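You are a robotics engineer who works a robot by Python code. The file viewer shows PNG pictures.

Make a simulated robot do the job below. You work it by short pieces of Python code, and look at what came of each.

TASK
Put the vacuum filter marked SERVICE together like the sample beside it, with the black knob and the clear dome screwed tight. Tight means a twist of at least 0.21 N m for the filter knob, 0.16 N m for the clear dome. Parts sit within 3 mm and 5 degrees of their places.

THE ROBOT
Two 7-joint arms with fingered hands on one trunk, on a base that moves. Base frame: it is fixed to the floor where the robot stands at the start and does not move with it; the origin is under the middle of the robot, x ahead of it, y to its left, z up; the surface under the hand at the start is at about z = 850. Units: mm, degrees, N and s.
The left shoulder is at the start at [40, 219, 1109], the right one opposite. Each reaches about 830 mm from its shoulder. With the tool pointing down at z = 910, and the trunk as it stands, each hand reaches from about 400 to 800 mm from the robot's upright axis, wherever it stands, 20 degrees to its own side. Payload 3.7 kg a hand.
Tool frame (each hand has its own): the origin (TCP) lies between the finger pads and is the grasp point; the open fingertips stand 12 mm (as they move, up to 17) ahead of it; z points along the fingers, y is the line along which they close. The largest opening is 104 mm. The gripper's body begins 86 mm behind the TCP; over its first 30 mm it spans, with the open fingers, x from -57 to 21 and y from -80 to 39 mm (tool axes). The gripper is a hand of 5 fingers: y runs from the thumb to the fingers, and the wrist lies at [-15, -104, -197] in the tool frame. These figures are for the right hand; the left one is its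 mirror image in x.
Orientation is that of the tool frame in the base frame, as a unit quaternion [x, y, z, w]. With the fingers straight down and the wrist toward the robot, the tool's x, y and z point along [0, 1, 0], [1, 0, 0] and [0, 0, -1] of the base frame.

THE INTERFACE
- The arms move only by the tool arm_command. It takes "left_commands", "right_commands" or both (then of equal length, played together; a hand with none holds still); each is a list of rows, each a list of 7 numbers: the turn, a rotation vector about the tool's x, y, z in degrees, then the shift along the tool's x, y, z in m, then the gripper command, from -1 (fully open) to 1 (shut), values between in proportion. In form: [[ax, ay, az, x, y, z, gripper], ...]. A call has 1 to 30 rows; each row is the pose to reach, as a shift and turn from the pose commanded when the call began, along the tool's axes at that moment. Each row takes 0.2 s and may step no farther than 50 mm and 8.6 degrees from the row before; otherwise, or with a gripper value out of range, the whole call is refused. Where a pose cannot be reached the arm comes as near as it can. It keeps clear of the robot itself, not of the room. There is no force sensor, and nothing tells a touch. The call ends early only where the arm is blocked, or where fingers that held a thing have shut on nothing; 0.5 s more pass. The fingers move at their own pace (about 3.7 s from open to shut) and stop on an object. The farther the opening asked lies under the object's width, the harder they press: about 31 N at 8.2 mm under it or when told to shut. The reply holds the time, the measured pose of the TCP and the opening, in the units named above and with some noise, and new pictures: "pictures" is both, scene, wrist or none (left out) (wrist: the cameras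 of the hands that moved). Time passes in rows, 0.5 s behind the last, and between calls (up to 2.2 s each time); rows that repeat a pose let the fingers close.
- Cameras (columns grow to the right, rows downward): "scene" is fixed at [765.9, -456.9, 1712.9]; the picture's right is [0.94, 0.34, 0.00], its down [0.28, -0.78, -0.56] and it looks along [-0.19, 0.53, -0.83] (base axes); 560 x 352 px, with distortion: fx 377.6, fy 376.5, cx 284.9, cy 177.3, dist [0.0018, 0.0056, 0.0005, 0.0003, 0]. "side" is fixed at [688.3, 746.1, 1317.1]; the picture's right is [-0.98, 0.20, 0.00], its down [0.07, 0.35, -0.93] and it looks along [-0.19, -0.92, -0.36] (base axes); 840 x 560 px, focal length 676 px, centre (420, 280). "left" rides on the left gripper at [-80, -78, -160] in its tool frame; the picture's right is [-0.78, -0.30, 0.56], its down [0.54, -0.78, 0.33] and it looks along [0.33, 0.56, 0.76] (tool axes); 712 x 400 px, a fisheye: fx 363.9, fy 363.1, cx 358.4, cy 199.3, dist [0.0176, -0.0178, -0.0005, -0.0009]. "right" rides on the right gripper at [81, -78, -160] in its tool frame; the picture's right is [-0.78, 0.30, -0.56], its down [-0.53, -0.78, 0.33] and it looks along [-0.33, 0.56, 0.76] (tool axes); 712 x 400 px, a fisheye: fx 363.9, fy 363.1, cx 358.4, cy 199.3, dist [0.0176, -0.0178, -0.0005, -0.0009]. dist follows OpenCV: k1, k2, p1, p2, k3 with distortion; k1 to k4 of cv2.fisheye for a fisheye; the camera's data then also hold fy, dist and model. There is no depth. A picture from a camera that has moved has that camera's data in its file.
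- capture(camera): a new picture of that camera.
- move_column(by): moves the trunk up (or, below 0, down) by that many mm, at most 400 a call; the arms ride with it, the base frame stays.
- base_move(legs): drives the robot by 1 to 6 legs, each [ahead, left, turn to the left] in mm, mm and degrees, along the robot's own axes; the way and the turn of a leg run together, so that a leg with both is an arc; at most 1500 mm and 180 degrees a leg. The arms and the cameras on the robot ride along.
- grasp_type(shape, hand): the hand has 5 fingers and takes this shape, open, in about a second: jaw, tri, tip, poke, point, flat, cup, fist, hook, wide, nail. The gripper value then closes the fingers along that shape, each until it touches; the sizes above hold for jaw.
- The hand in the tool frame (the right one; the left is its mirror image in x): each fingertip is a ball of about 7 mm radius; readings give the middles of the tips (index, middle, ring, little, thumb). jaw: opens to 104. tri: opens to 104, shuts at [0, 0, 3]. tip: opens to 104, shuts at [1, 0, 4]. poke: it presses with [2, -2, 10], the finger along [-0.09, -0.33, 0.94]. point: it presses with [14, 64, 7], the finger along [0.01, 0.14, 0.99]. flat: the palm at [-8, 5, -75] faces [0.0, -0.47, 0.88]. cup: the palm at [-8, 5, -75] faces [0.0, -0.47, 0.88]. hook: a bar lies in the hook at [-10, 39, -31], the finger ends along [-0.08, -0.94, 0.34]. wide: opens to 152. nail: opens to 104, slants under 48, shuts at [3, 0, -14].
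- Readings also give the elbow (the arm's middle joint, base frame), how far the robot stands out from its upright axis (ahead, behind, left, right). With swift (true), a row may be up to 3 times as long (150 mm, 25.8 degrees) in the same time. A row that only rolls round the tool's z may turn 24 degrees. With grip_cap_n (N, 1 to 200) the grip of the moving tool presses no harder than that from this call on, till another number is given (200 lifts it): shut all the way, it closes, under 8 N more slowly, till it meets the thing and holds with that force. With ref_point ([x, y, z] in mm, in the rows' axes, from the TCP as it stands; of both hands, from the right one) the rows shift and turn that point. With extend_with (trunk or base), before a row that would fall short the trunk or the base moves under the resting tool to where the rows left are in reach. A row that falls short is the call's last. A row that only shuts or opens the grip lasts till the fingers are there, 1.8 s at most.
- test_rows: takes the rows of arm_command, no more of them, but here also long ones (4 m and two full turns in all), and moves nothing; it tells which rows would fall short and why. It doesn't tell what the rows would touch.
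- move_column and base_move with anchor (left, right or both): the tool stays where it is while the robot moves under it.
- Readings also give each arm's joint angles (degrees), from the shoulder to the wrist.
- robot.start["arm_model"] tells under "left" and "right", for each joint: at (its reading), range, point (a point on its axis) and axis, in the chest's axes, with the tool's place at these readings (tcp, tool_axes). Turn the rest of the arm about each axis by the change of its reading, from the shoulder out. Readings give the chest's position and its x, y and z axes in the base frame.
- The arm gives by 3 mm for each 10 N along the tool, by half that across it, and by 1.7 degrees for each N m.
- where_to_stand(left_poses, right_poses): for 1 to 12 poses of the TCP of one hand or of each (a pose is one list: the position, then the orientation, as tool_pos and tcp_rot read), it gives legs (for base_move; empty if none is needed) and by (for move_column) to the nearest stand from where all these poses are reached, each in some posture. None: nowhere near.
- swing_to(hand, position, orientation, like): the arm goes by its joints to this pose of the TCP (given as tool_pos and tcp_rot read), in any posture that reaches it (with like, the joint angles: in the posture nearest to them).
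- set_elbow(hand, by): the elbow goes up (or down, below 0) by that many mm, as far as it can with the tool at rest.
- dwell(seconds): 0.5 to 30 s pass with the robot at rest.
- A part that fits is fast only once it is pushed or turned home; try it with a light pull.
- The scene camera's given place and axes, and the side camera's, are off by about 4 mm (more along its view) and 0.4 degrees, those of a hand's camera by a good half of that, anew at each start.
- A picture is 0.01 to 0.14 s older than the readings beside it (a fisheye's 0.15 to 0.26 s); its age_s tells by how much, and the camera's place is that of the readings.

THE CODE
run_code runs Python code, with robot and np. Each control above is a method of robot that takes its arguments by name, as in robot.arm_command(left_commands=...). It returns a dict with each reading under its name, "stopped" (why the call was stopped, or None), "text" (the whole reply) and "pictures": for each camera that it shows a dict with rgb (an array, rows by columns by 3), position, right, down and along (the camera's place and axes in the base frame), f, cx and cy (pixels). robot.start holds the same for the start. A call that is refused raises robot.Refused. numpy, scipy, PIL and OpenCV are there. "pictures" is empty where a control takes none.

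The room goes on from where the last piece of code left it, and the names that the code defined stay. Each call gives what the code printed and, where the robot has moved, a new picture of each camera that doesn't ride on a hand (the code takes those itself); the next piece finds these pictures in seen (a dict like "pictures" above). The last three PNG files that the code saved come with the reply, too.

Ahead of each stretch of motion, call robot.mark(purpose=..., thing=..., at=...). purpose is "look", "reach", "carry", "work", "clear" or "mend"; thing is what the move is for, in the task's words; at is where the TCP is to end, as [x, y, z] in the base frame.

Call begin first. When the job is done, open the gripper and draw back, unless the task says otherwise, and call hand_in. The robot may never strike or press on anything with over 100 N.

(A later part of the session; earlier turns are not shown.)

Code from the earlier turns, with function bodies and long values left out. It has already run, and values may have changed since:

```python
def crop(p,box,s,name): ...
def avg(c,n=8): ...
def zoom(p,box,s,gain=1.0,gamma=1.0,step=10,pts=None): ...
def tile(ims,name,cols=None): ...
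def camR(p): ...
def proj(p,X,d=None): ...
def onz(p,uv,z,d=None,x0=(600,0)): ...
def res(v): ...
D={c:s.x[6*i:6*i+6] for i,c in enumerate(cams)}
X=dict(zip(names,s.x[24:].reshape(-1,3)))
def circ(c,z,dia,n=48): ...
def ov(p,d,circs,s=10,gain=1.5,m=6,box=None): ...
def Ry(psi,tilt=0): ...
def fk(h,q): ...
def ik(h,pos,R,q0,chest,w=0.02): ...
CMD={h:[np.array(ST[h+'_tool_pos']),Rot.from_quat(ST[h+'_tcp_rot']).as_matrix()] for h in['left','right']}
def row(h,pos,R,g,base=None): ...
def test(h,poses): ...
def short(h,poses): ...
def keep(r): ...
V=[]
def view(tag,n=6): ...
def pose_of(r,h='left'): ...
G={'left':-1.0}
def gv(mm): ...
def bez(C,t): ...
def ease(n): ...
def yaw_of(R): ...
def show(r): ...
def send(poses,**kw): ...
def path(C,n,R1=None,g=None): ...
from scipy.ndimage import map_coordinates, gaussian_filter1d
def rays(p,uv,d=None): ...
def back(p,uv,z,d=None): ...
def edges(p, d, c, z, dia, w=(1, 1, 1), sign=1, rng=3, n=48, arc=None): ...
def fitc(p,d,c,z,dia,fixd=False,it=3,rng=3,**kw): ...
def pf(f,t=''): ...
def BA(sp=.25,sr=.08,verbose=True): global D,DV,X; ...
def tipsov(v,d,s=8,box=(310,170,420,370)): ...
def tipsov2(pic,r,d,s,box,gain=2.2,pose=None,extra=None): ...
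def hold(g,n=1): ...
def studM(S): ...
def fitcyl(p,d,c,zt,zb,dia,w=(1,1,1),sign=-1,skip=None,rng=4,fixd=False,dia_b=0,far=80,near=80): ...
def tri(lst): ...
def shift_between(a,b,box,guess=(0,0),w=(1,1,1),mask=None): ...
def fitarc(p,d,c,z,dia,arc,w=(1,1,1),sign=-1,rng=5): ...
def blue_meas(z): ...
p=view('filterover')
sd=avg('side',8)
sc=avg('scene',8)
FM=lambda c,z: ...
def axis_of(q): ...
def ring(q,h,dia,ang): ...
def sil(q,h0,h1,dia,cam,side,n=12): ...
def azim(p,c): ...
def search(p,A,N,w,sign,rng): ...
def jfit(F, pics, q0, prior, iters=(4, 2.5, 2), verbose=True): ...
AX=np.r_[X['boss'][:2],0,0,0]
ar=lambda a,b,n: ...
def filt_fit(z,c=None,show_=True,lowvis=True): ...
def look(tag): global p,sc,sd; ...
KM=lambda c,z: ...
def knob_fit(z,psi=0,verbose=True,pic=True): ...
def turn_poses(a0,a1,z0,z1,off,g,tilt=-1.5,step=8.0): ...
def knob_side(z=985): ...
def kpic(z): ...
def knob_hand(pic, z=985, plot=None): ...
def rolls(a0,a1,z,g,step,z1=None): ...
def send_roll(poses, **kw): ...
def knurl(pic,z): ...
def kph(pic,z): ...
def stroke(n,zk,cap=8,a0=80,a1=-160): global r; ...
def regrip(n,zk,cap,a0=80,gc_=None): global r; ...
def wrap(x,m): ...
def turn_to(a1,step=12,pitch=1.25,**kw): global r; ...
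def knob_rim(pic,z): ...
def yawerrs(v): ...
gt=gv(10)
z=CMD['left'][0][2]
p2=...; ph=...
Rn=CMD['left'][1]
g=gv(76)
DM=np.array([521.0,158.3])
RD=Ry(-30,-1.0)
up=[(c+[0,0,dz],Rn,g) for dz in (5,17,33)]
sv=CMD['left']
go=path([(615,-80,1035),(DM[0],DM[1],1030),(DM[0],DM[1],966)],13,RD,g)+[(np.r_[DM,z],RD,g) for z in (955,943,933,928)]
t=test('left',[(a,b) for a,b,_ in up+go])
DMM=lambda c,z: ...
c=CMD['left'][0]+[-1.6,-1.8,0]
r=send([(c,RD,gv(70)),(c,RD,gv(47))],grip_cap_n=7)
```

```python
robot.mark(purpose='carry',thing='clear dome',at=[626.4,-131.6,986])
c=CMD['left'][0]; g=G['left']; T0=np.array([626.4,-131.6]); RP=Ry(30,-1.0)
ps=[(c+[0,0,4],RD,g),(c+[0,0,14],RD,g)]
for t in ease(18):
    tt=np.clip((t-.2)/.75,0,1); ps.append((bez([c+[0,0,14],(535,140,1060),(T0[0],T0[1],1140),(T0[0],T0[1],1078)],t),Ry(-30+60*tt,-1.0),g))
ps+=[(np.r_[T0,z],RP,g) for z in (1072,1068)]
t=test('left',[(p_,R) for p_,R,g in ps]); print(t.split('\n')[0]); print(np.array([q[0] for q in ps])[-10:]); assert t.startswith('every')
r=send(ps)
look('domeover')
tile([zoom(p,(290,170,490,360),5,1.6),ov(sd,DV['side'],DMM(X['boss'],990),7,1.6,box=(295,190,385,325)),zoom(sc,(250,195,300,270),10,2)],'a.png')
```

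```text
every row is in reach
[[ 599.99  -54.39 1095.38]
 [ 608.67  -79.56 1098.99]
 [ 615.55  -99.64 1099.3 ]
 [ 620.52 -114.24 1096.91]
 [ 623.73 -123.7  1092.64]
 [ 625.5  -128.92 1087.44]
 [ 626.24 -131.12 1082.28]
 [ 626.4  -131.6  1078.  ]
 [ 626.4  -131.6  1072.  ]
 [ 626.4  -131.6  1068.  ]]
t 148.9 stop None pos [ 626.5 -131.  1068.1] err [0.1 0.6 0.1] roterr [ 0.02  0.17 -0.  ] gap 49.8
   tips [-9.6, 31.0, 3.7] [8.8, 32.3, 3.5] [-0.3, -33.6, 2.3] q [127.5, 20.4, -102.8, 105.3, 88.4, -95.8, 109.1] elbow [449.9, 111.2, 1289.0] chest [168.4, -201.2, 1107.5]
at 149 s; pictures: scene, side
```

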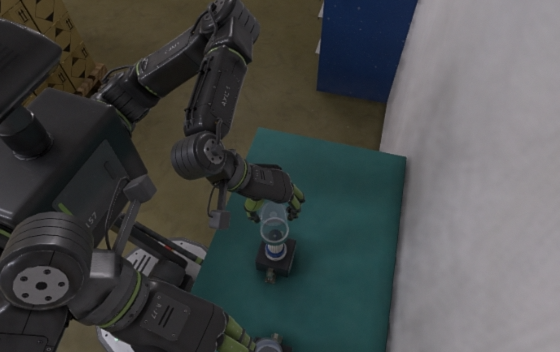

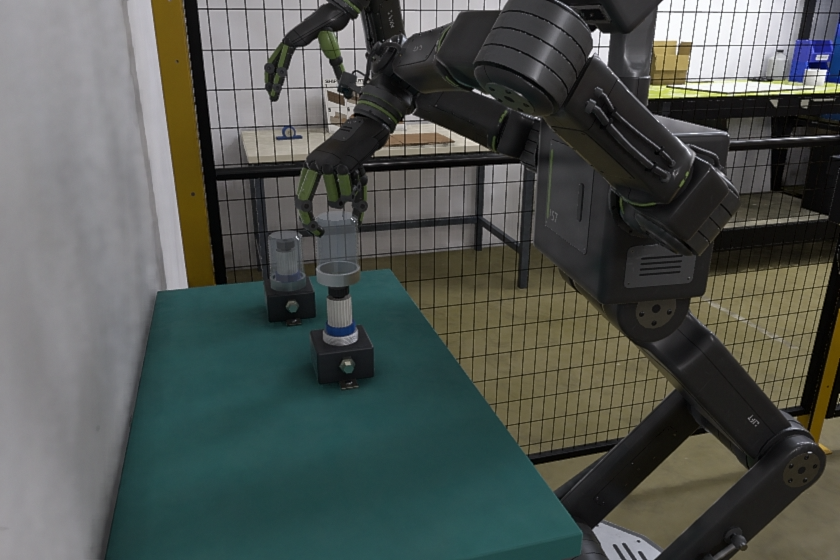

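View /workdir/runs/start0/a.png

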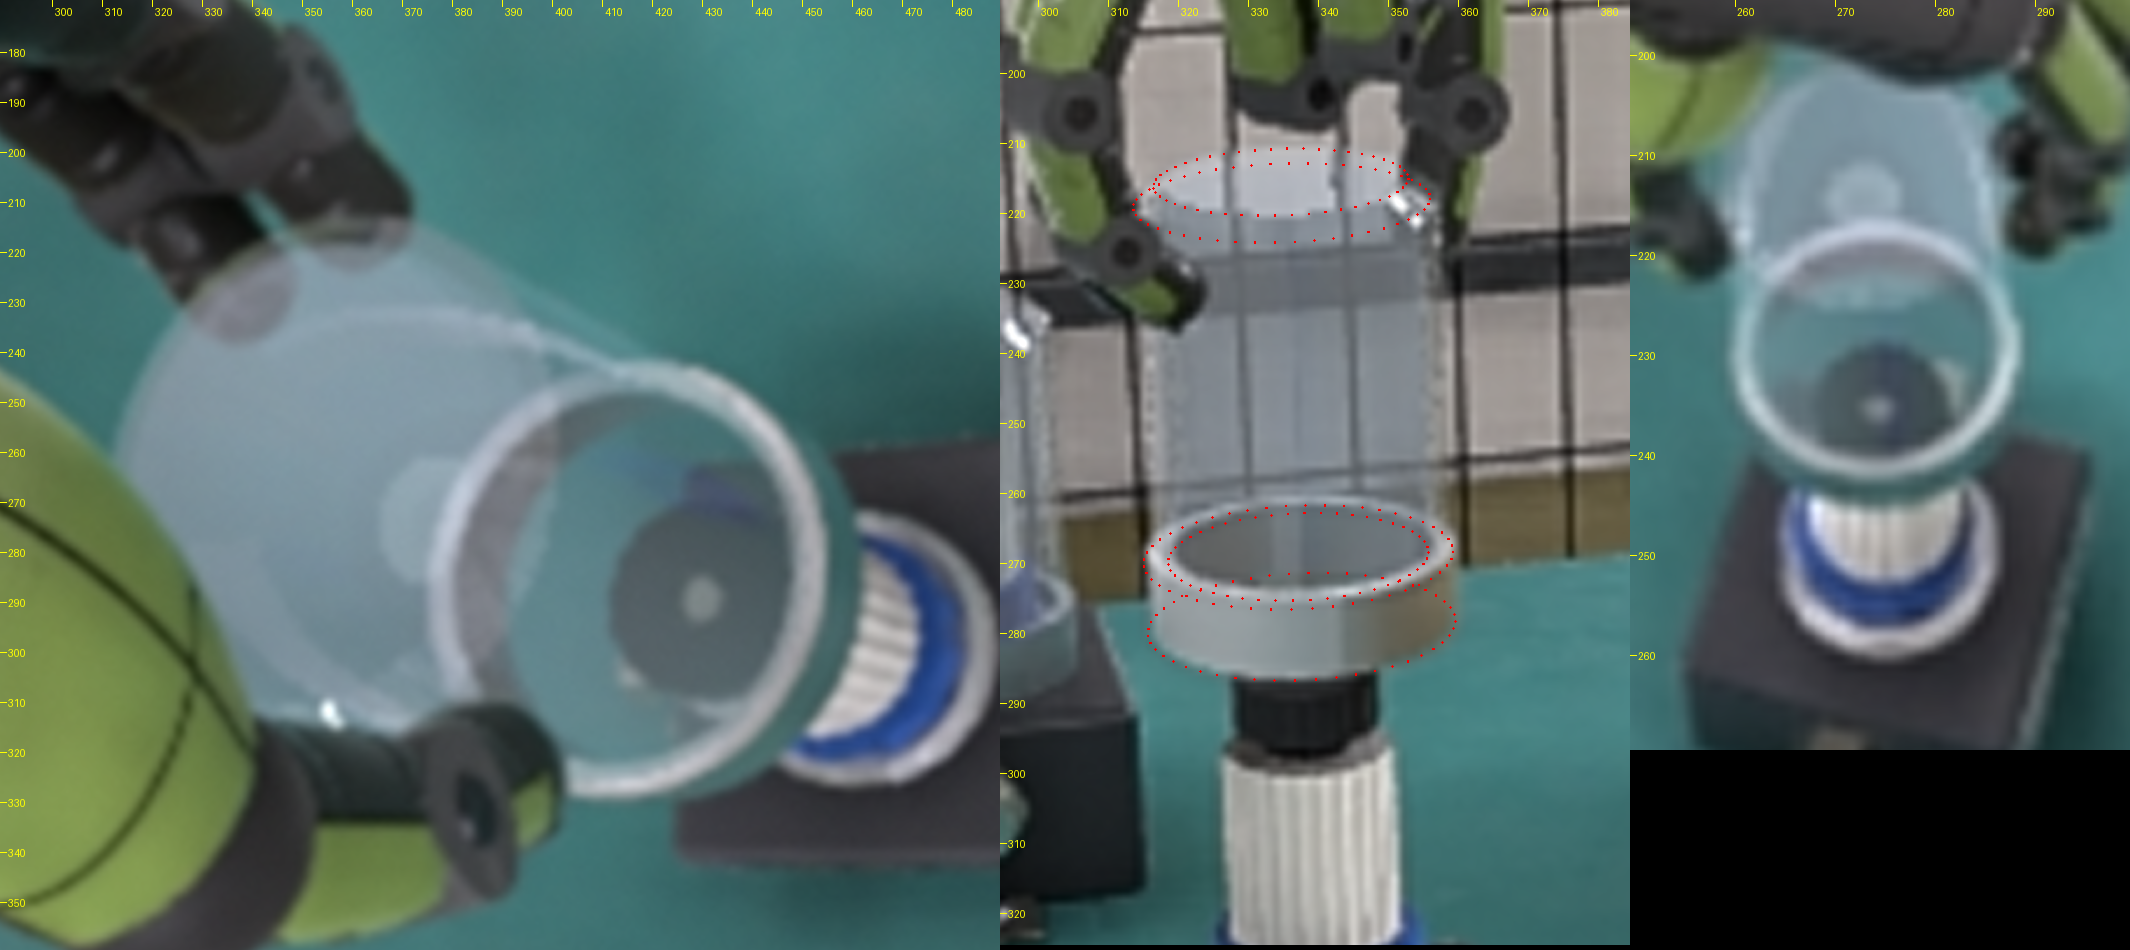

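```python
def dome_fit(z,verbose=True,scene=True,boss=True,c=None,pic=True):
    pics={'left':(p,D['left']),'side':(sd,DV['side']),'scene':(sc,DV['scene'])}; al=azim(p,AX); as_=azim(sd,AX); ac=azim(sc,AX); WR=(1,0,0)
    F=[('rin','left',lambda q:ring(q,14.5,50.5,ar(al+130,al+400,50)),WR,1,.4),
       ('rout','left',lambda q:ring(q,14.5,59.6,ar(al+130,al+400,50)),WR,-1,.4),
       ('top','left',lambda q:ring(q,86,55.5,ar(al+0,al+30,10)),WR,-1,.6),
       ('rin','side',lambda q:ring(q,14.5,50.5,np.r_[ar(as_+60,as_+120,8),ar(as_-120,as_-60,8)]),WR,1,.4),
       ('rout','side',lambda q:ring(q,14.5,59.6,np.r_[ar(as_+45,as_+120,10),ar(as_-120,as_-45,10)]),WR,-1,.4)]
    if boss: F.append(('boss','left',lambda q:ring(AX,900.7,49.2,ar(al+115,al+245,30)),WR,-1,.4))
    F.append(('tip','left',lambda q:ring(AX,978.8,6,ar(0,330,12)),WR,-1,.4))
    F.append(('knob','left',lambda q:ring(AX,980.5,28.3,ar(al-70,al+70,20)),(0,1,0),1,.6))
    if scene: F+=[('rout','scene',lambda q:ring(q,14.5,59.6,np.r_[ar(ac+45,ac+135,10),ar(ac-135,ac-45,10)]),WR,-1,.4)]
    q,pts=jfit(F,pics,np.r_[AX[:2] if c is None else c,z,0,0],[5,5,5,2,2],iters=(2.5,2,1.5),verbose=verbose)
    print('bottom off',q[:2]-AX[:2],'top off',(q[:3]+80*axis_of(q))[:2]-AX[:2])
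    md=np.vstack([ring(q,h,d_,ar(0,352.5,48))[0] for h,d_ in ((86,55.5),(90,48),(0,59.6))])
    y0=int(proj(sd,q[:3],DV['side'])[0][1])
    if pic: tile([zoom(p,(300,200,500,345),4,1.6,pts=pts['left']),zoom(sd,(305,y0-80,375,y0+20),7,1.6,pts=np.vstack([pts['side'],proj(sd,md,DV['side'])])),zoom(sc,(252,195,298,270),9,2,pts=proj(sc,md[:96],DV['scene']))],'d.png')
    return q
q=dome_fit(990.5,False)
d=-(q[:2]-AX[:2])*.7; assert np.abs(d).max()<3
c=CMD['left'][0]; dz=916.5-q[2]-1
r=send(path([c+[d[0],d[1],-15],c+[d[0],d[1],-45],c+[d[0],d[1],dz]],8))
look('domelow'); q=dome_fit(916.5)
```

```text
q [ 625.48 -130.25  992.17   -0.6    -0.29    0.42   -1.2     0.36] 
sd [0.1  0.14 0.14 0.26 0.33 0.11 0.3  0.64]
bottom off [-0.56  0.63] top off [-1.4   0.22]
t 151.0 stop None pos [ 628.1 -132.2  994.1] err [ 1.31 -0.16  2.77] roterr [ 0.02  0.17 -0.  ] gap 50.0
   tips [-9.6, 31.0, 3.7] [8.8, 32.3, 3.5] [-0.3, -33.6, 2.3] q [120.8, 19.6, -108.2, 110.5, 81.0, -91.0, 117.3] elbow [471.0, 105.6, 1260.4] chest [168.6, -201.2, 1107.5]
q [ 627.53 -129.58  916.26   -0.56   -0.92   -0.62   -0.25    0.42] 
sd [0.11 0.18 0.15 0.3  0.39 0.11 0.35 0.55]
   rin left 37 bias -0.06 rms 0.33
   rout left 37 bias 0.11 rms 0.21
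   top left 4 bias -0.22 rms 0.40
   rin side 16 bias 0.01 rms 0.12
   rout side 20 bias 0.13 rms 0.14
   boss left 25 bias 0.33 rms 0.57
   tip left 12 bias 0.05 rms 0.15
   knob left 20 bias 0.27 rms 0.28
   rout scene 19 bias 0.07 rms 0.15
bottom off [1.5  1.29] top off [0.72 0.01]
at 151 s; pictures: scene, side, d.png
```

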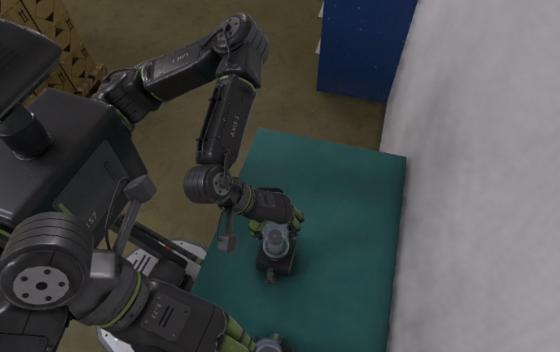

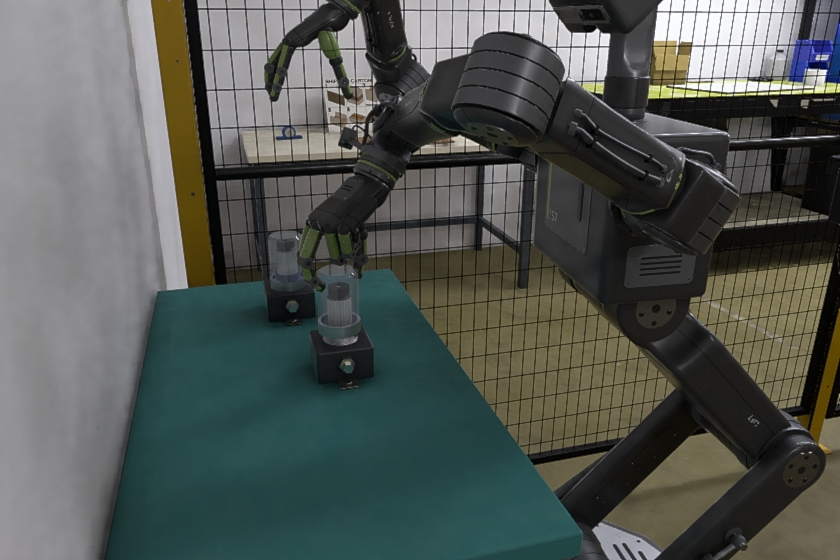

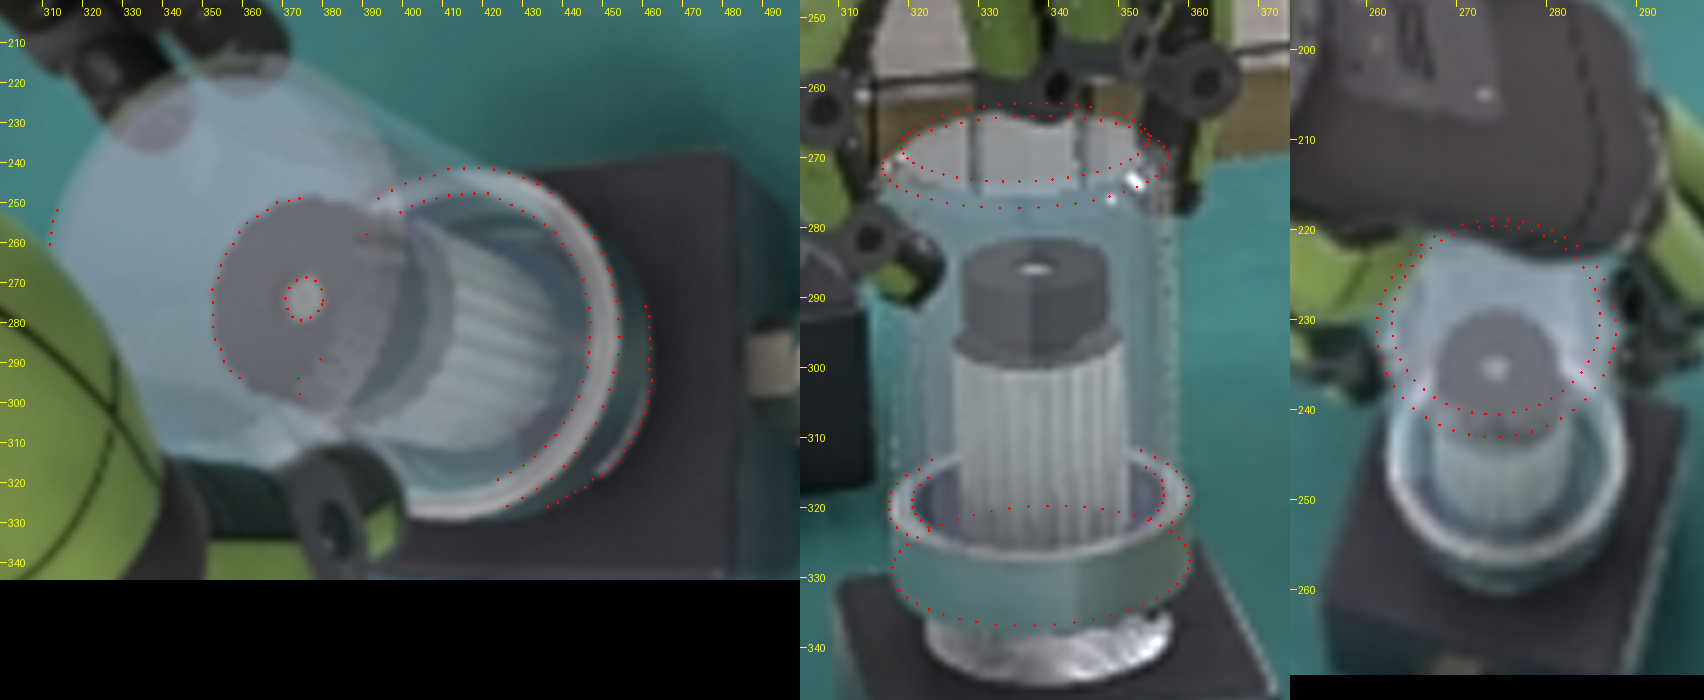

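```python
c=CMD['left'][0]; RP=Ry(30)
r=send([(c+[-.3,-.2,-.7],Ry(30,-.3),g),(c+[-.3,-.2,-2],RP,g),(c+[-.3,-.2,-4],RP,g),(c+[-.3,-.2,-6.5],RP,g)])
look('domeon'); q=dome_fit(909.5,boss=False,verbose=False)
```

```text
t 152.2 stop None pos [ 626.7 -133.6  986.6] err [ 0.21 -1.36  1.77] roterr [-0.1   0.06 -0.  ] gap 50.0
   tips [-9.6, 31.0, 3.7] [8.8, 32.3, 3.5] [-0.3, -33.6, 2.3] q [120.0, 19.8, -108.2, 110.6, 80.8, -90.5, 117.5] elbow [473.7, 107.3, 1258.8] chest [168.6, -201.2, 1107.5]
q [ 625.9  -130.85  909.92   -0.23    0.06   -0.06   -0.2     1.58] 
sd [0.12 0.21 0.16 0.32 0.42 0.12 0.43 0.65]
bottom off [-0.13  0.02] top off [-0.46  0.1 ]
at 152 s; pictures: scene, side, d.png
```

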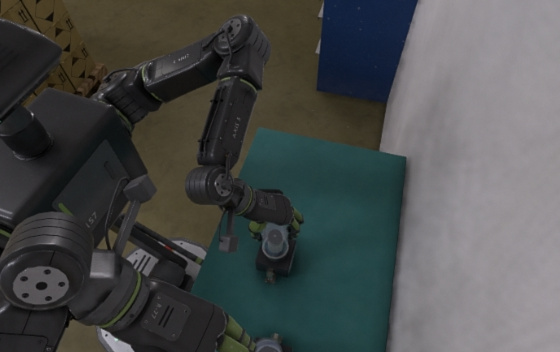

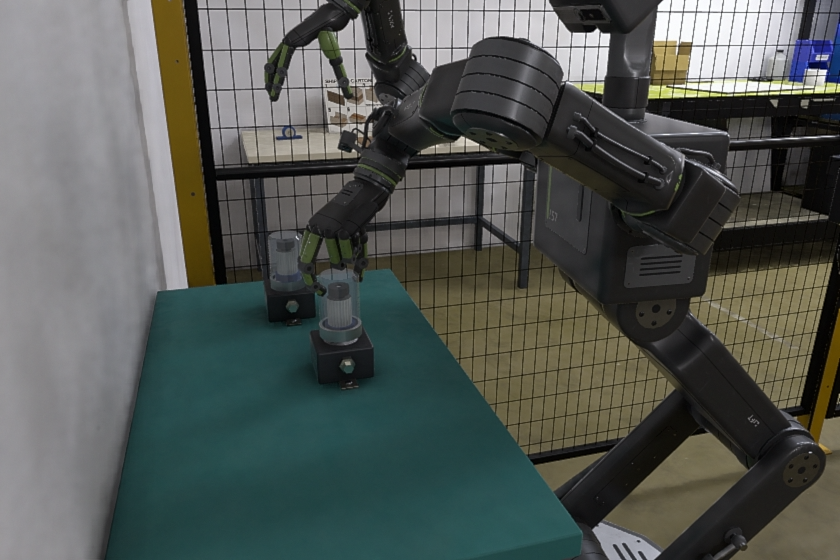

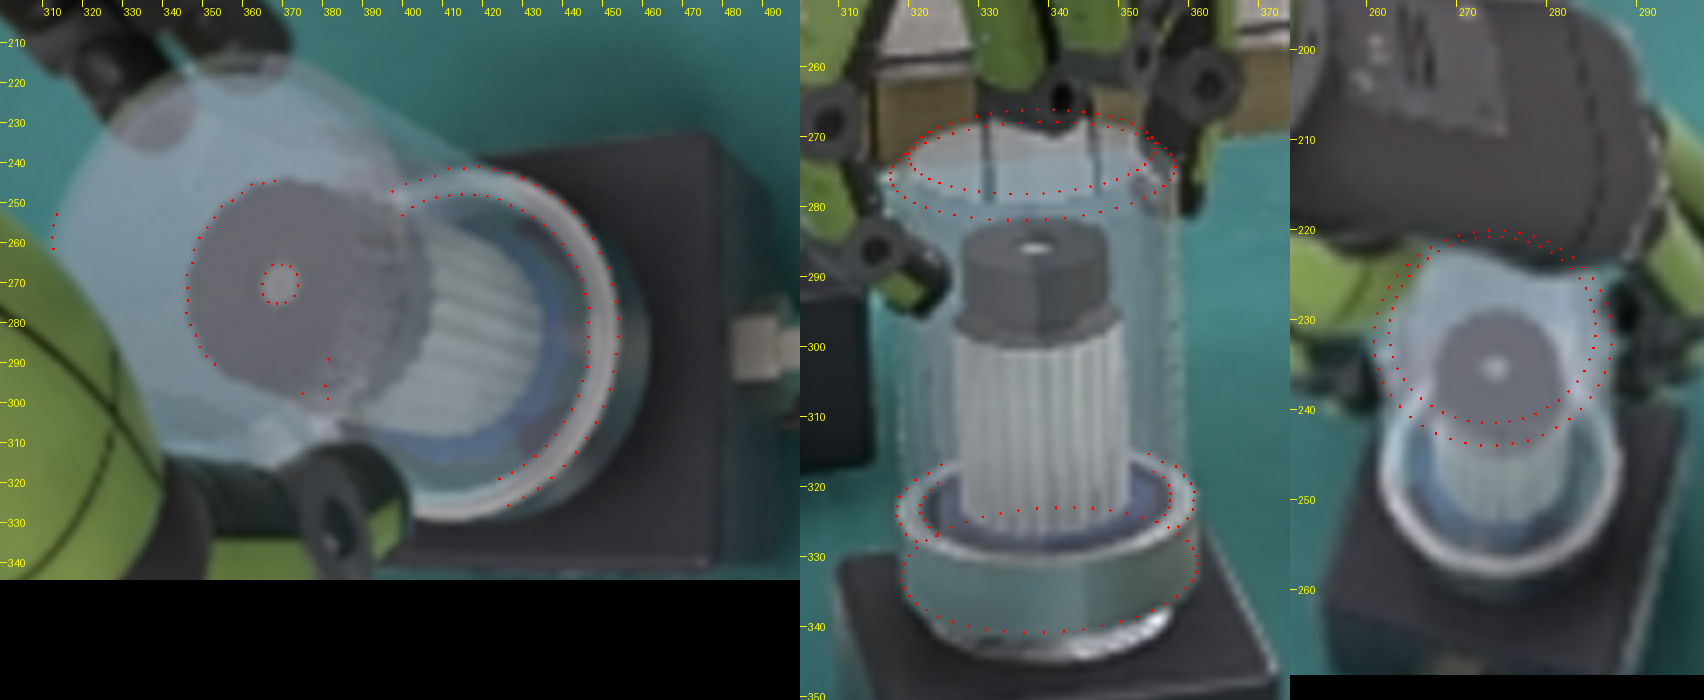

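```python
c=CMD['left'][0]
r=send([(c+[0,.1,dz],RP,g) for dz in (-1.6,-3.2,-4.8)])
look('domeon2'); q=dome_fit(906.5,boss=False,verbose=False)
print('dome shift in hand picture',shift_between(V[-2]['p'],p,(425,242,456,290),w=(1,0,0)))
```

```text
t 152.9 stop None pos [ 626.9 -133.8  984. ] err [ 0.41 -1.66  3.97] roterr [-0.11 -0.2   0.1 ] gap 50.2
   tips [-9.6, 31.0, 3.7] [8.8, 32.3, 3.5] [-0.3, -33.6, 2.3] q [120.4, 19.5, -109.2, 110.9, 80.8, -89.7, 118.2] elbow [472.0, 106.0, 1256.7] chest [168.3, -201.2, 1108.0]
q [ 626.33 -130.84  908.56   -0.17   -0.77    0.24   -0.61    1.39] 
sd [0.12 0.26 0.16 0.33 0.49 0.13 0.45 0.68]
bottom off [0.29 0.03] top off [ 0.04 -1.05]
dome shift in hand picture [-0.74 -0.89]
at 153 s; pictures: scene, side, d.png
```

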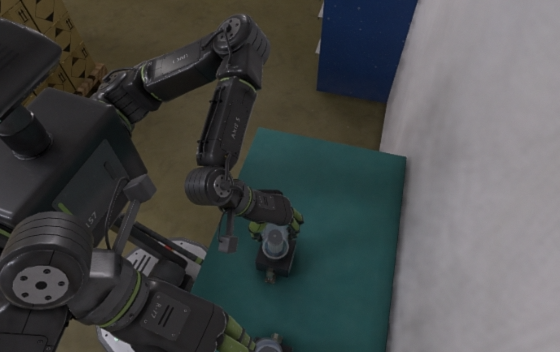

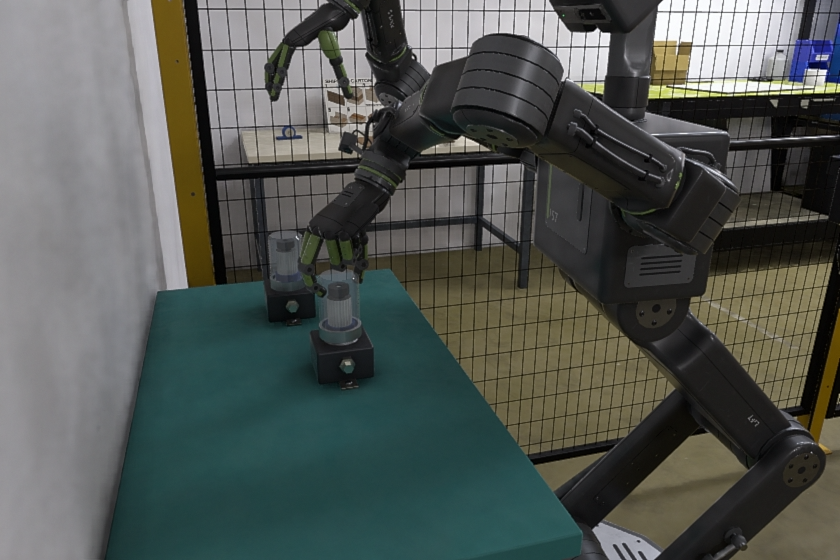

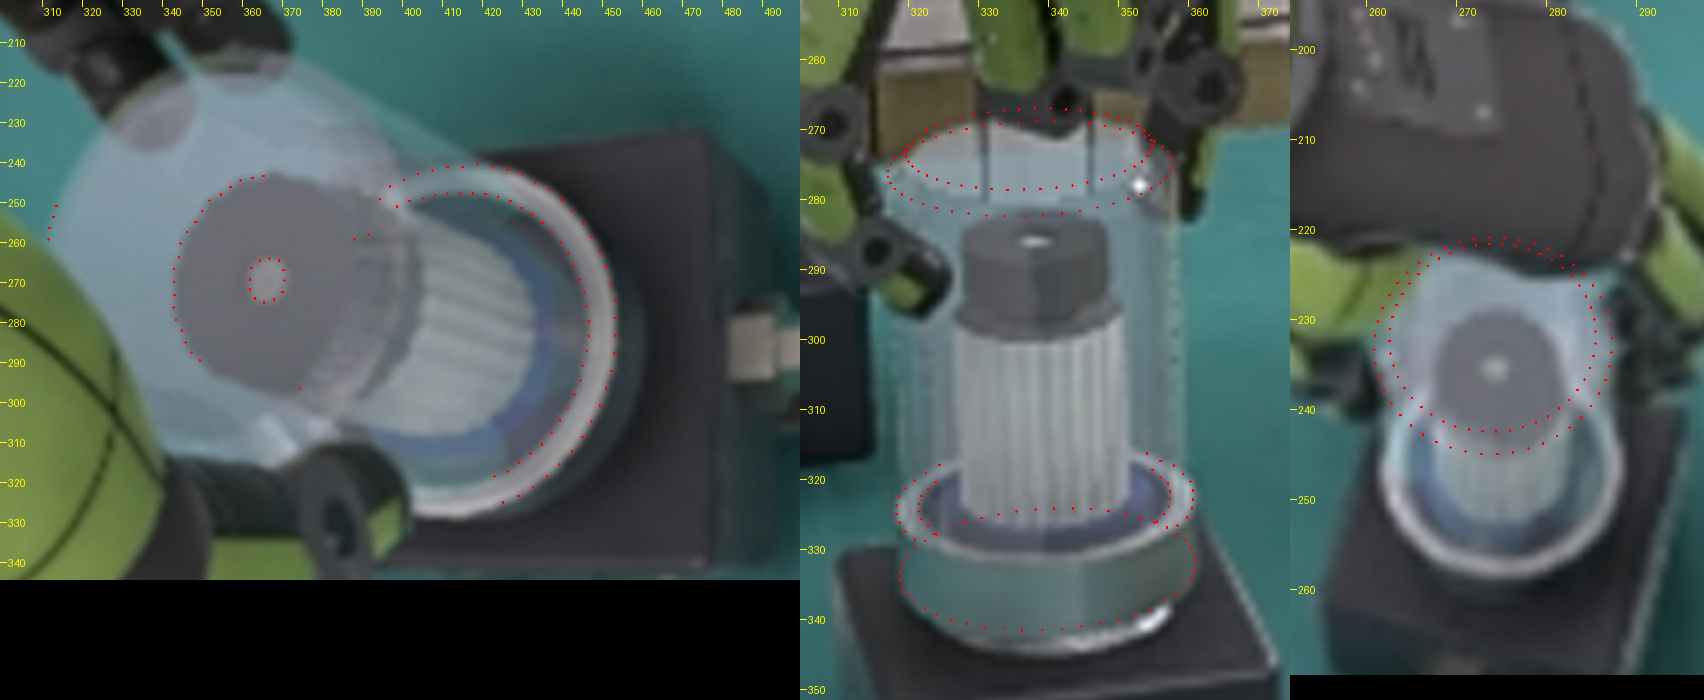

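```python
def dome_z(pic,z,c=None):
    c=AX if c is None else c
    as_=azim(pic,c); I=pic['rgbf'][...,0]; ang=np.r_[ar(as_+125,as_+235,40)]
    zs=np.arange(z-3,z+3,.05); v=[]
    for zz in zs:
        A=proj(pic,ring(np.r_[c[:2],zz,0,0],14.5,55,ang)[0],DV['side']); v.append(map_coordinates(I[200:400,250:400],[A[:,1]-200,A[:,0]-250],order=3).mean())
    return round(float(zs[np.argmax(v)]),2)
zd0=dome_z(sd,908.5); print('start',zd0,'sample',dome_z(sd,902,X['smknob']))
robot.mark(purpose='work',thing='clear dome',at=[626.4,-131.6,975])
gd=G['left']
r=send_roll(rolls(30,-160,980.4,gd,10,979.8))
look('dturn1'); zd=dome_z(sd,907.5); print(zd)
q=dome_fit(zd,boss=False,verbose=False,scene=False)
```

```text
start 908.8 sample 903.6
t 157.2 stop None pos [ 625.6 -130.1  982.9] err [-0.8  1.5  3.1] roterr [-0.22  0.29 -0.05] gap 50.2
   tips [-9.6, 31.0, 3.7] [8.7, 30.9, 3.1] [-0.3, -33.6, 2.3] q [96.7, 16.4, -87.6, 62.8, 130.0, -109.3, -104.9] elbow [512.8, 91.8, 1148.0] chest [168.4, -200.8, 1107.4]
907.7
q [ 626.11 -131.44  907.51   -0.46    1.71   -1.13   -0.79    0.18] 
sd [0.14 0.39 0.29 0.4  0.46 0.21 0.48 0.73]
bottom off [ 0.07 -0.57] top off [-0.57  1.82]
at 157 s; pictures: scene, side, d.png
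```

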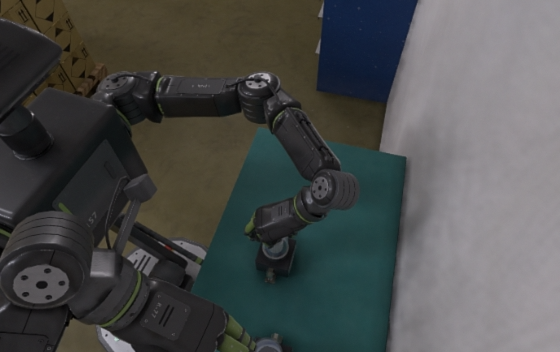

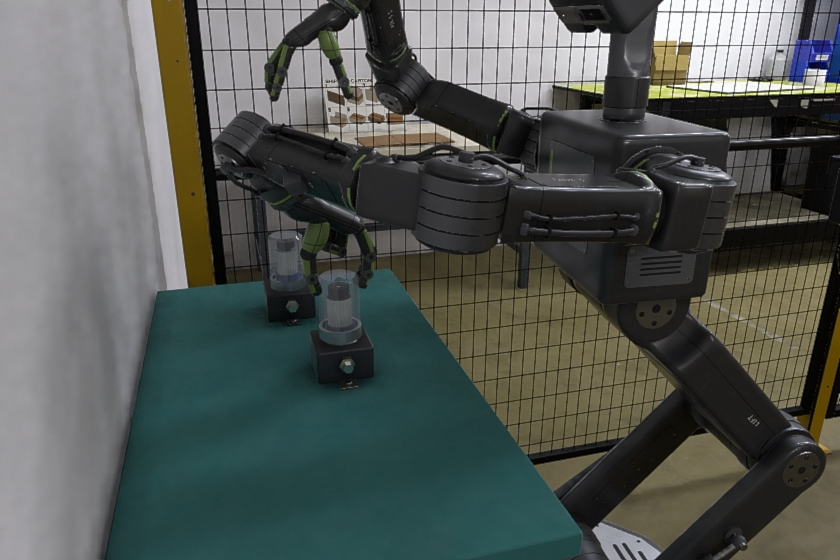

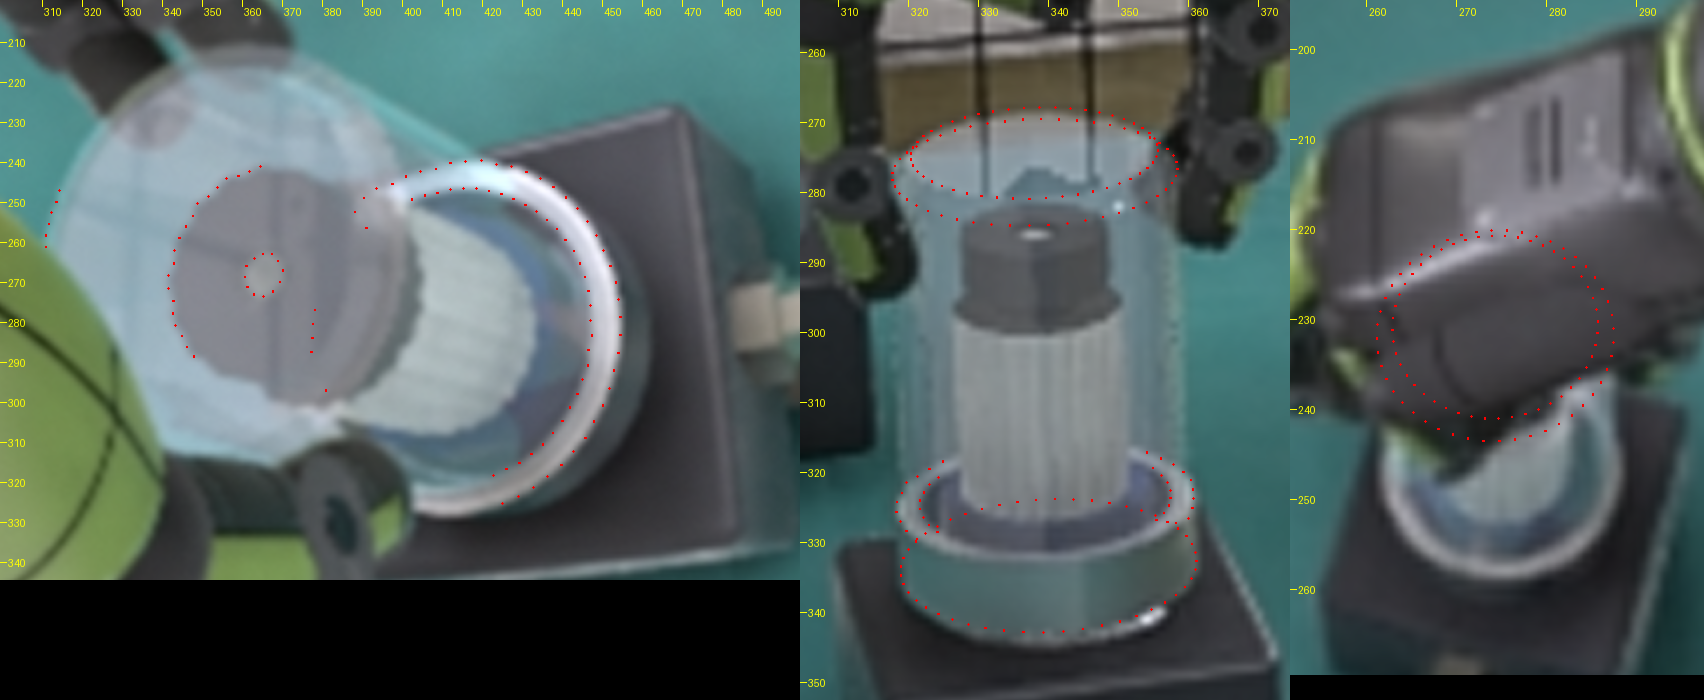

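```python
gdo=gv(66)
def dregrip(zd,cap=8,a0=80):
    global r
    zc=zd+76.5; a=round(yaw_of(CMD['left'][1])); z0=CMD['left'][0][2]
    ps=hold(gdo)+[(p_*[1,1,0]+[0,0,zc],R,g_) for p_,R,g_ in rolls(a,a0,zc,gdo,16.5)]; ps+=[(ps[-1][0],ps[-1][1],gd)]
    r=send_roll(ps,grip_cap_n=cap); assert not r['stopped'] and 47<r['left_finger_gap']<56
ZD=[zd0,zd]
for n in (2,3,4):
    dregrip(zd); turn_to(-160,pitch=2); assert not r['stopped']
    look('dturn%d'%n); z2=dome_z(sd,zd-1.3); print('dome z',z2); ZD.append(z2); ok=zd-z2>.9; zd=z2
    if not ok: break
q=dome_fit(zd,boss=False,verbose=False,scene=False)
```

```text
t 163.1 stop None pos [ 626.2 -131.8  985.1] err [-0.2 -0.2  0.9] roterr [ 0.02  0.23 -0.1 ] gap 50.0
   tips [-7.7, 32.6, 4.2] [8.9, 32.6, 3.9] [-0.3, -33.6, 2.3] q [119.6, 5.6, -113.8, 88.4, 104.3, -105.9, 151.8] elbow [485.2, 31.3, 1259.6] chest [167.9, -201.5, 1108.0]
t 167.7 stop None pos [ 625.5 -132.8  984.5] err [-0.9  -1.2   1.63] roterr [-0.35  0.1  -0.21] gap 49.3
   tips [-8.8, 31.6, 4.1] [8.9, 32.6, 3.9] [-0.3, -33.6, 2.3] q [96.7, 16.5, -87.1, 63.2, 129.6, -109.2, -104.8] elbow [513.4, 89.1, 1145.5] chest [168.8, -201.2, 1109.3]
dome z 906.3
t 173.4 stop None pos [ 625.4 -132.5  984. ] err [-1.  -0.9  1.2] roterr [ 0.12  0.1  -0.1 ] gap 49.3
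   tips [-8.8, 31.6, 4.1] [8.9, 32.6, 3.9] [-0.3, -33.6, 2.3] q [120.9, 5.2, -115.3, 88.7, 105.4, -104.4, 151.5] elbow [483.7, 30.9, 1265.3] chest [168.3, -201.6, 1108.8]
t 178.0 stop None pos [ 626.4 -131.7  982.1] err [ 0.   -0.1   0.63] roterr [-0.31  0.36 -0.05] gap 49.5
   tips [-8.8, 31.6, 4.1] [8.9, 32.6, 3.9] [1.0, -32.8, 3.7] q [97.4, 16.4, -89.0, 62.6, 130.9, -108.7, -105.6] elbow [515.5, 90.9, 1150.4] chest [168.6, -201.6, 1109.4]
dome z 905.05
t 183.7 stop None pos [ 627.  -132.   981.9] err [ 0.6  -0.4   0.35] roterr [ 0.11 -0.01  0.02] gap 50.1
   tips [-8.8, 31.6, 4.1] [8.9, 32.6, 3.9] [0.1, -34.0, 2.4] q [122.7, 4.1, -118.0, 88.6, 107.6, -102.1, 151.0] elbow [477.9, 26.7, 1272.9] chest [168.4, -201.7, 1109.3]
t 188.3 stop None pos [ 625.9 -132.   982.3] err [-0.5  -0.4   2.08] roterr [-0.28  0.2  -0.21] gap 50.1
   tips [-10.1, 32.0, 4.3] [8.9, 32.6, 3.9] [0.1, -34.0, 2.4] q [97.4, 16.5, -89.1, 63.0, 131.0, -108.5, -105.6] elbow [515.1, 90.5, 1146.1] chest [168.8, -201.4, 1108.8]
dome z 903.8
q [ 626.21 -129.96  904.15    0.28   -0.13   -1.54    0.86    1.38] 
sd [0.14 0.41 0.28 0.35 0.47 0.22 0.52 0.78]
bottom off [0.17 0.91] top off [0.56 0.73]
at 188 s; pictures: scene, side, d.png
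```

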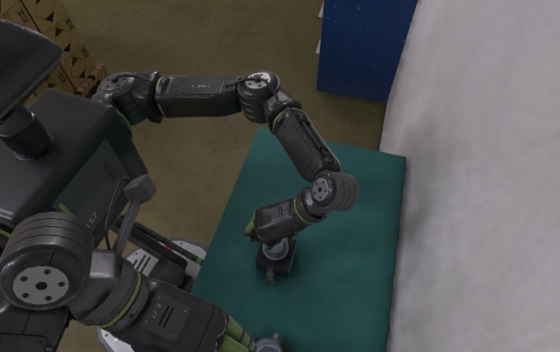

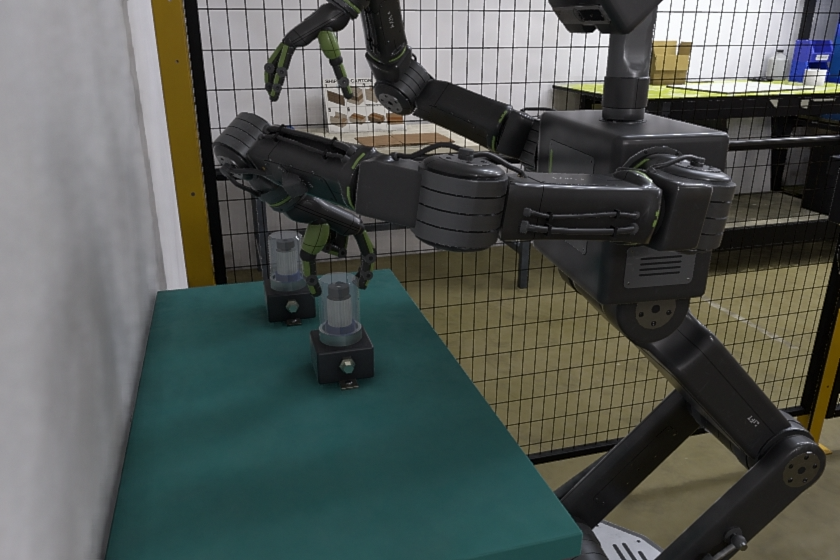

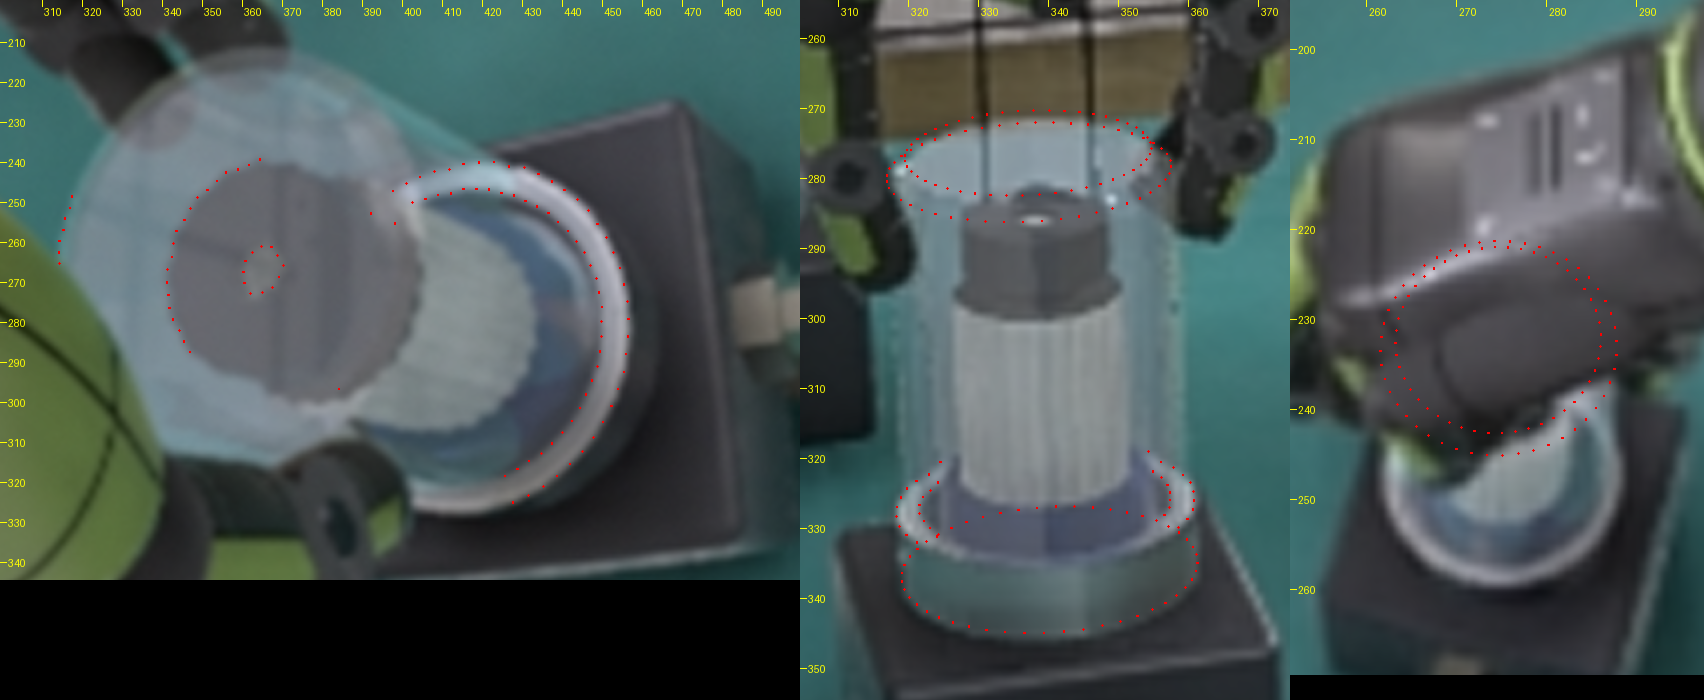

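```python
dregrip(zd)
for a1 in (-40,-100,-160):
    turn_to(a1,pitch=2); look('d5_%d'%a1); z2=dome_z(sd,zd-.5); ye=yawerrs(V[-1]); print(a1,'dome z',z2,ye); ZD.append(z2); zd=z2
    if ye.mean()>.38: break
q=dome_fit(zd,boss=False,verbose=False,scene=False)
```

```text
t 194.0 stop None pos [ 625.9 -132.3  982.5] err [-0.5 -0.7  2.2] roterr [-0.1   0.12  0.02] gap 50.3
   tips [-8.6, 32.2, 4.2] [8.9, 32.6, 3.9] [0.1, -34.0, 2.4] q [123.1, 3.9, -118.7, 88.7, 108.0, -101.3, 150.9] elbow [474.5, 22.0, 1275.8] chest [168.3, -201.6, 1109.8]
t 196.6 stop None pos [ 625.7 -131.4  980.8] err [-0.7   0.2   1.17] roterr [-0.35  0.21 -0.31] gap 49.3
   tips [-8.6, 32.2, 4.2] [8.8, 30.6, 3.9] [-1.2, -34.6, 3.0] q [121.7, 39.5, -114.7, 114.8, 88.2, -45.8, 38.9] elbow [427.9, 206.1, 1234.5] chest [168.2, -200.1, 1108.8]
-40 dome z 903.15 [-0.31 -0.16 -0.17]
t 198.2 stop None pos [ 626.9 -132.   981.6] err [ 0.5 -0.4  2.3] roterr [-0.33  0.14  0.6 ] gap 49.4
   tips [-7.9, 33.0, 4.2] [9.5, 31.2, 4.0] [-2.9, -34.3, 2.5] q [101.5, 36.8, -93.9, 90.4, 127.3, -67.6, -50.9] elbow [467.9, 194.1, 1159.8] chest [168.7, -200.6, 1108.4]
-100 dome z 902.95 [0.6  0.64 0.56]
q [ 626.33 -131.77  902.26   -0.53    1.48   -0.08   -1.28    0.63] 
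sd [0.15 0.25 0.23 0.38 0.54 0.23 0.35 0.6 ]
bottom off [ 0.29 -0.89] top off [-0.45  1.17]
at 198 s; pictures: scene, side, d.png
```

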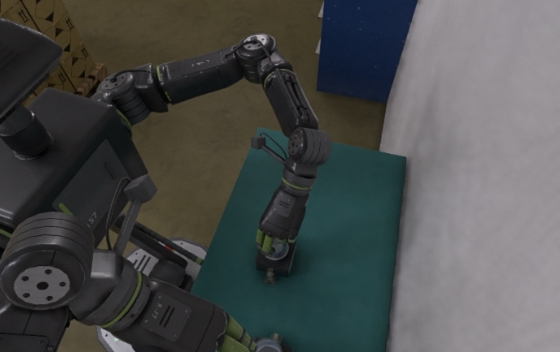

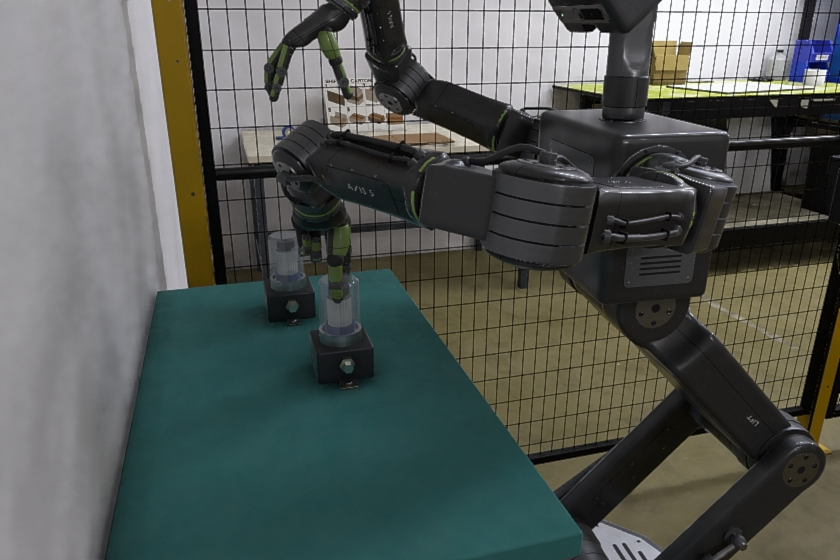

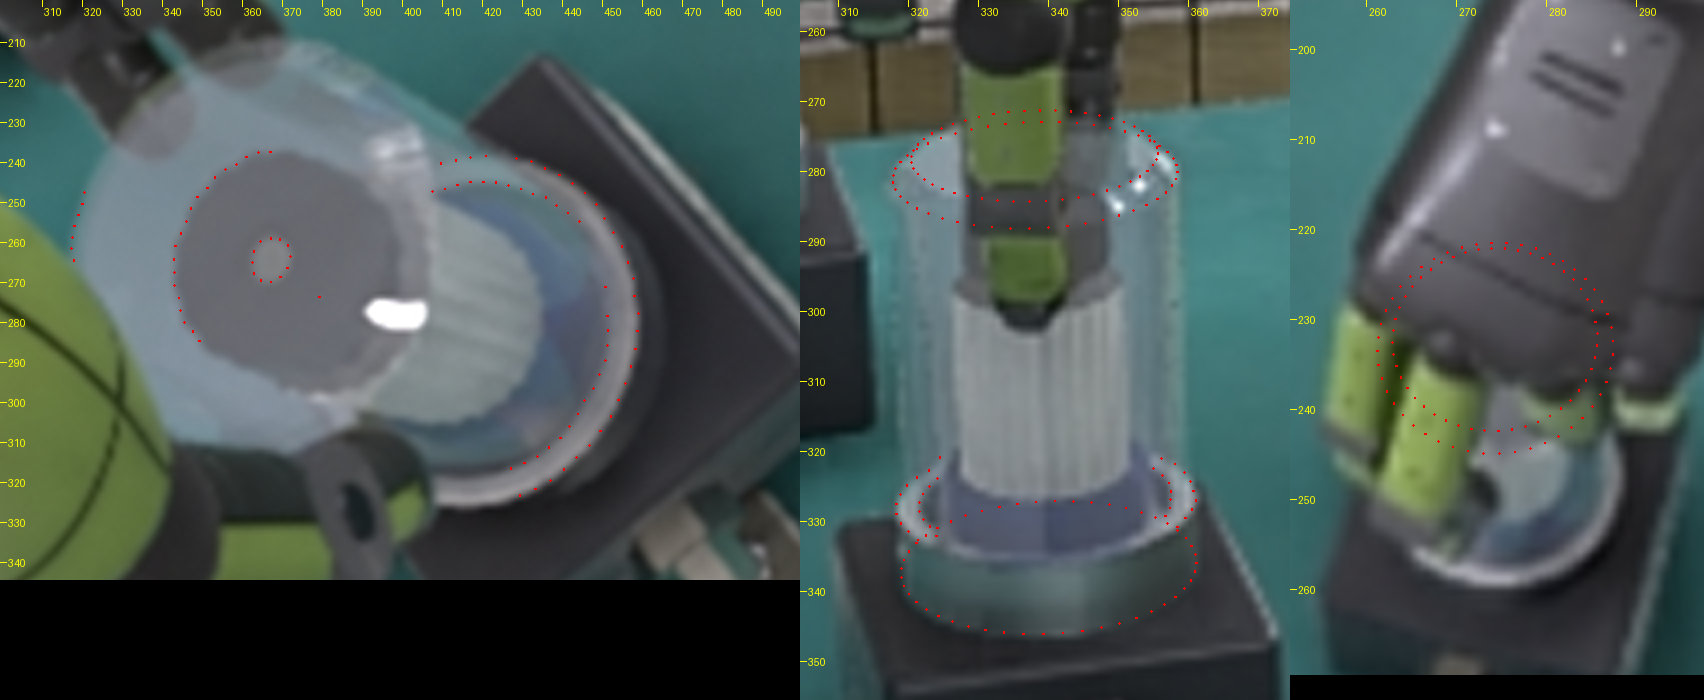

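```python
gt=gv(43); z=CMD['left'][0][2]
r=send_roll(hold(gt)+rolls(-100,-114,z,gt,6),grip_cap_n=13)
look('dtight1'); ye=yawerrs(V[-1]); print(dome_z(sd,902.9),ye)
if ye.mean()<.95 and r['left_finger_gap']>45:
    turn_to(-128,step=6,pitch=0); look('dtight2'); ye=yawerrs(V[-1]); print(dome_z(sd,902.9),ye)
q=dome_fit(902.8,boss=False,verbose=False,scene=False)
```

```text
t 199.7 stop None pos [ 624.9 -131.8  979.7] err [-1.5 -0.2  0.4] roterr [-0.18  0.27  0.93] gap 48.0
   tips [-9.1, 31.0, 3.7] [9.5, 31.2, 4.0] [-5.2, -33.1, 3.2] q [99.7, 32.7, -92.1, 83.7, 131.0, -76.9, -64.7] elbow [480.1, 176.6, 1154.7] chest [168.3, -200.9, 1108.6]
903.05 [0.93 1.02 0.9 ]
t 200.7 stop None pos [ 623.  -129.8  978.9] err [-3.4  1.8 -0.4] roterr [0.26 0.4  1.17] gap 46.6
   tips [-10.1, 30.2, 3.4] [7.6, 31.7, 4.2] [-8.0, -31.7, 2.9] q [99.0, 28.0, -91.5, 76.9, 133.3, -86.6, -77.3] elbow [490.1, 149.4, 1158.1] chest [167.0, -199.6, 1108.3]
903.0 [1.17 1.19 1.16]
q [ 626.38 -131.18  902.57   -0.6    -0.05    0.73   -2.06   -0.6 ] 
sd [0.14 0.38 0.29 0.37 0.67 0.11 0.59 0.83]
bottom off [ 0.34 -0.3 ] top off [-0.49 -0.37]
at 201 s; pictures: scene, side, d.png
```

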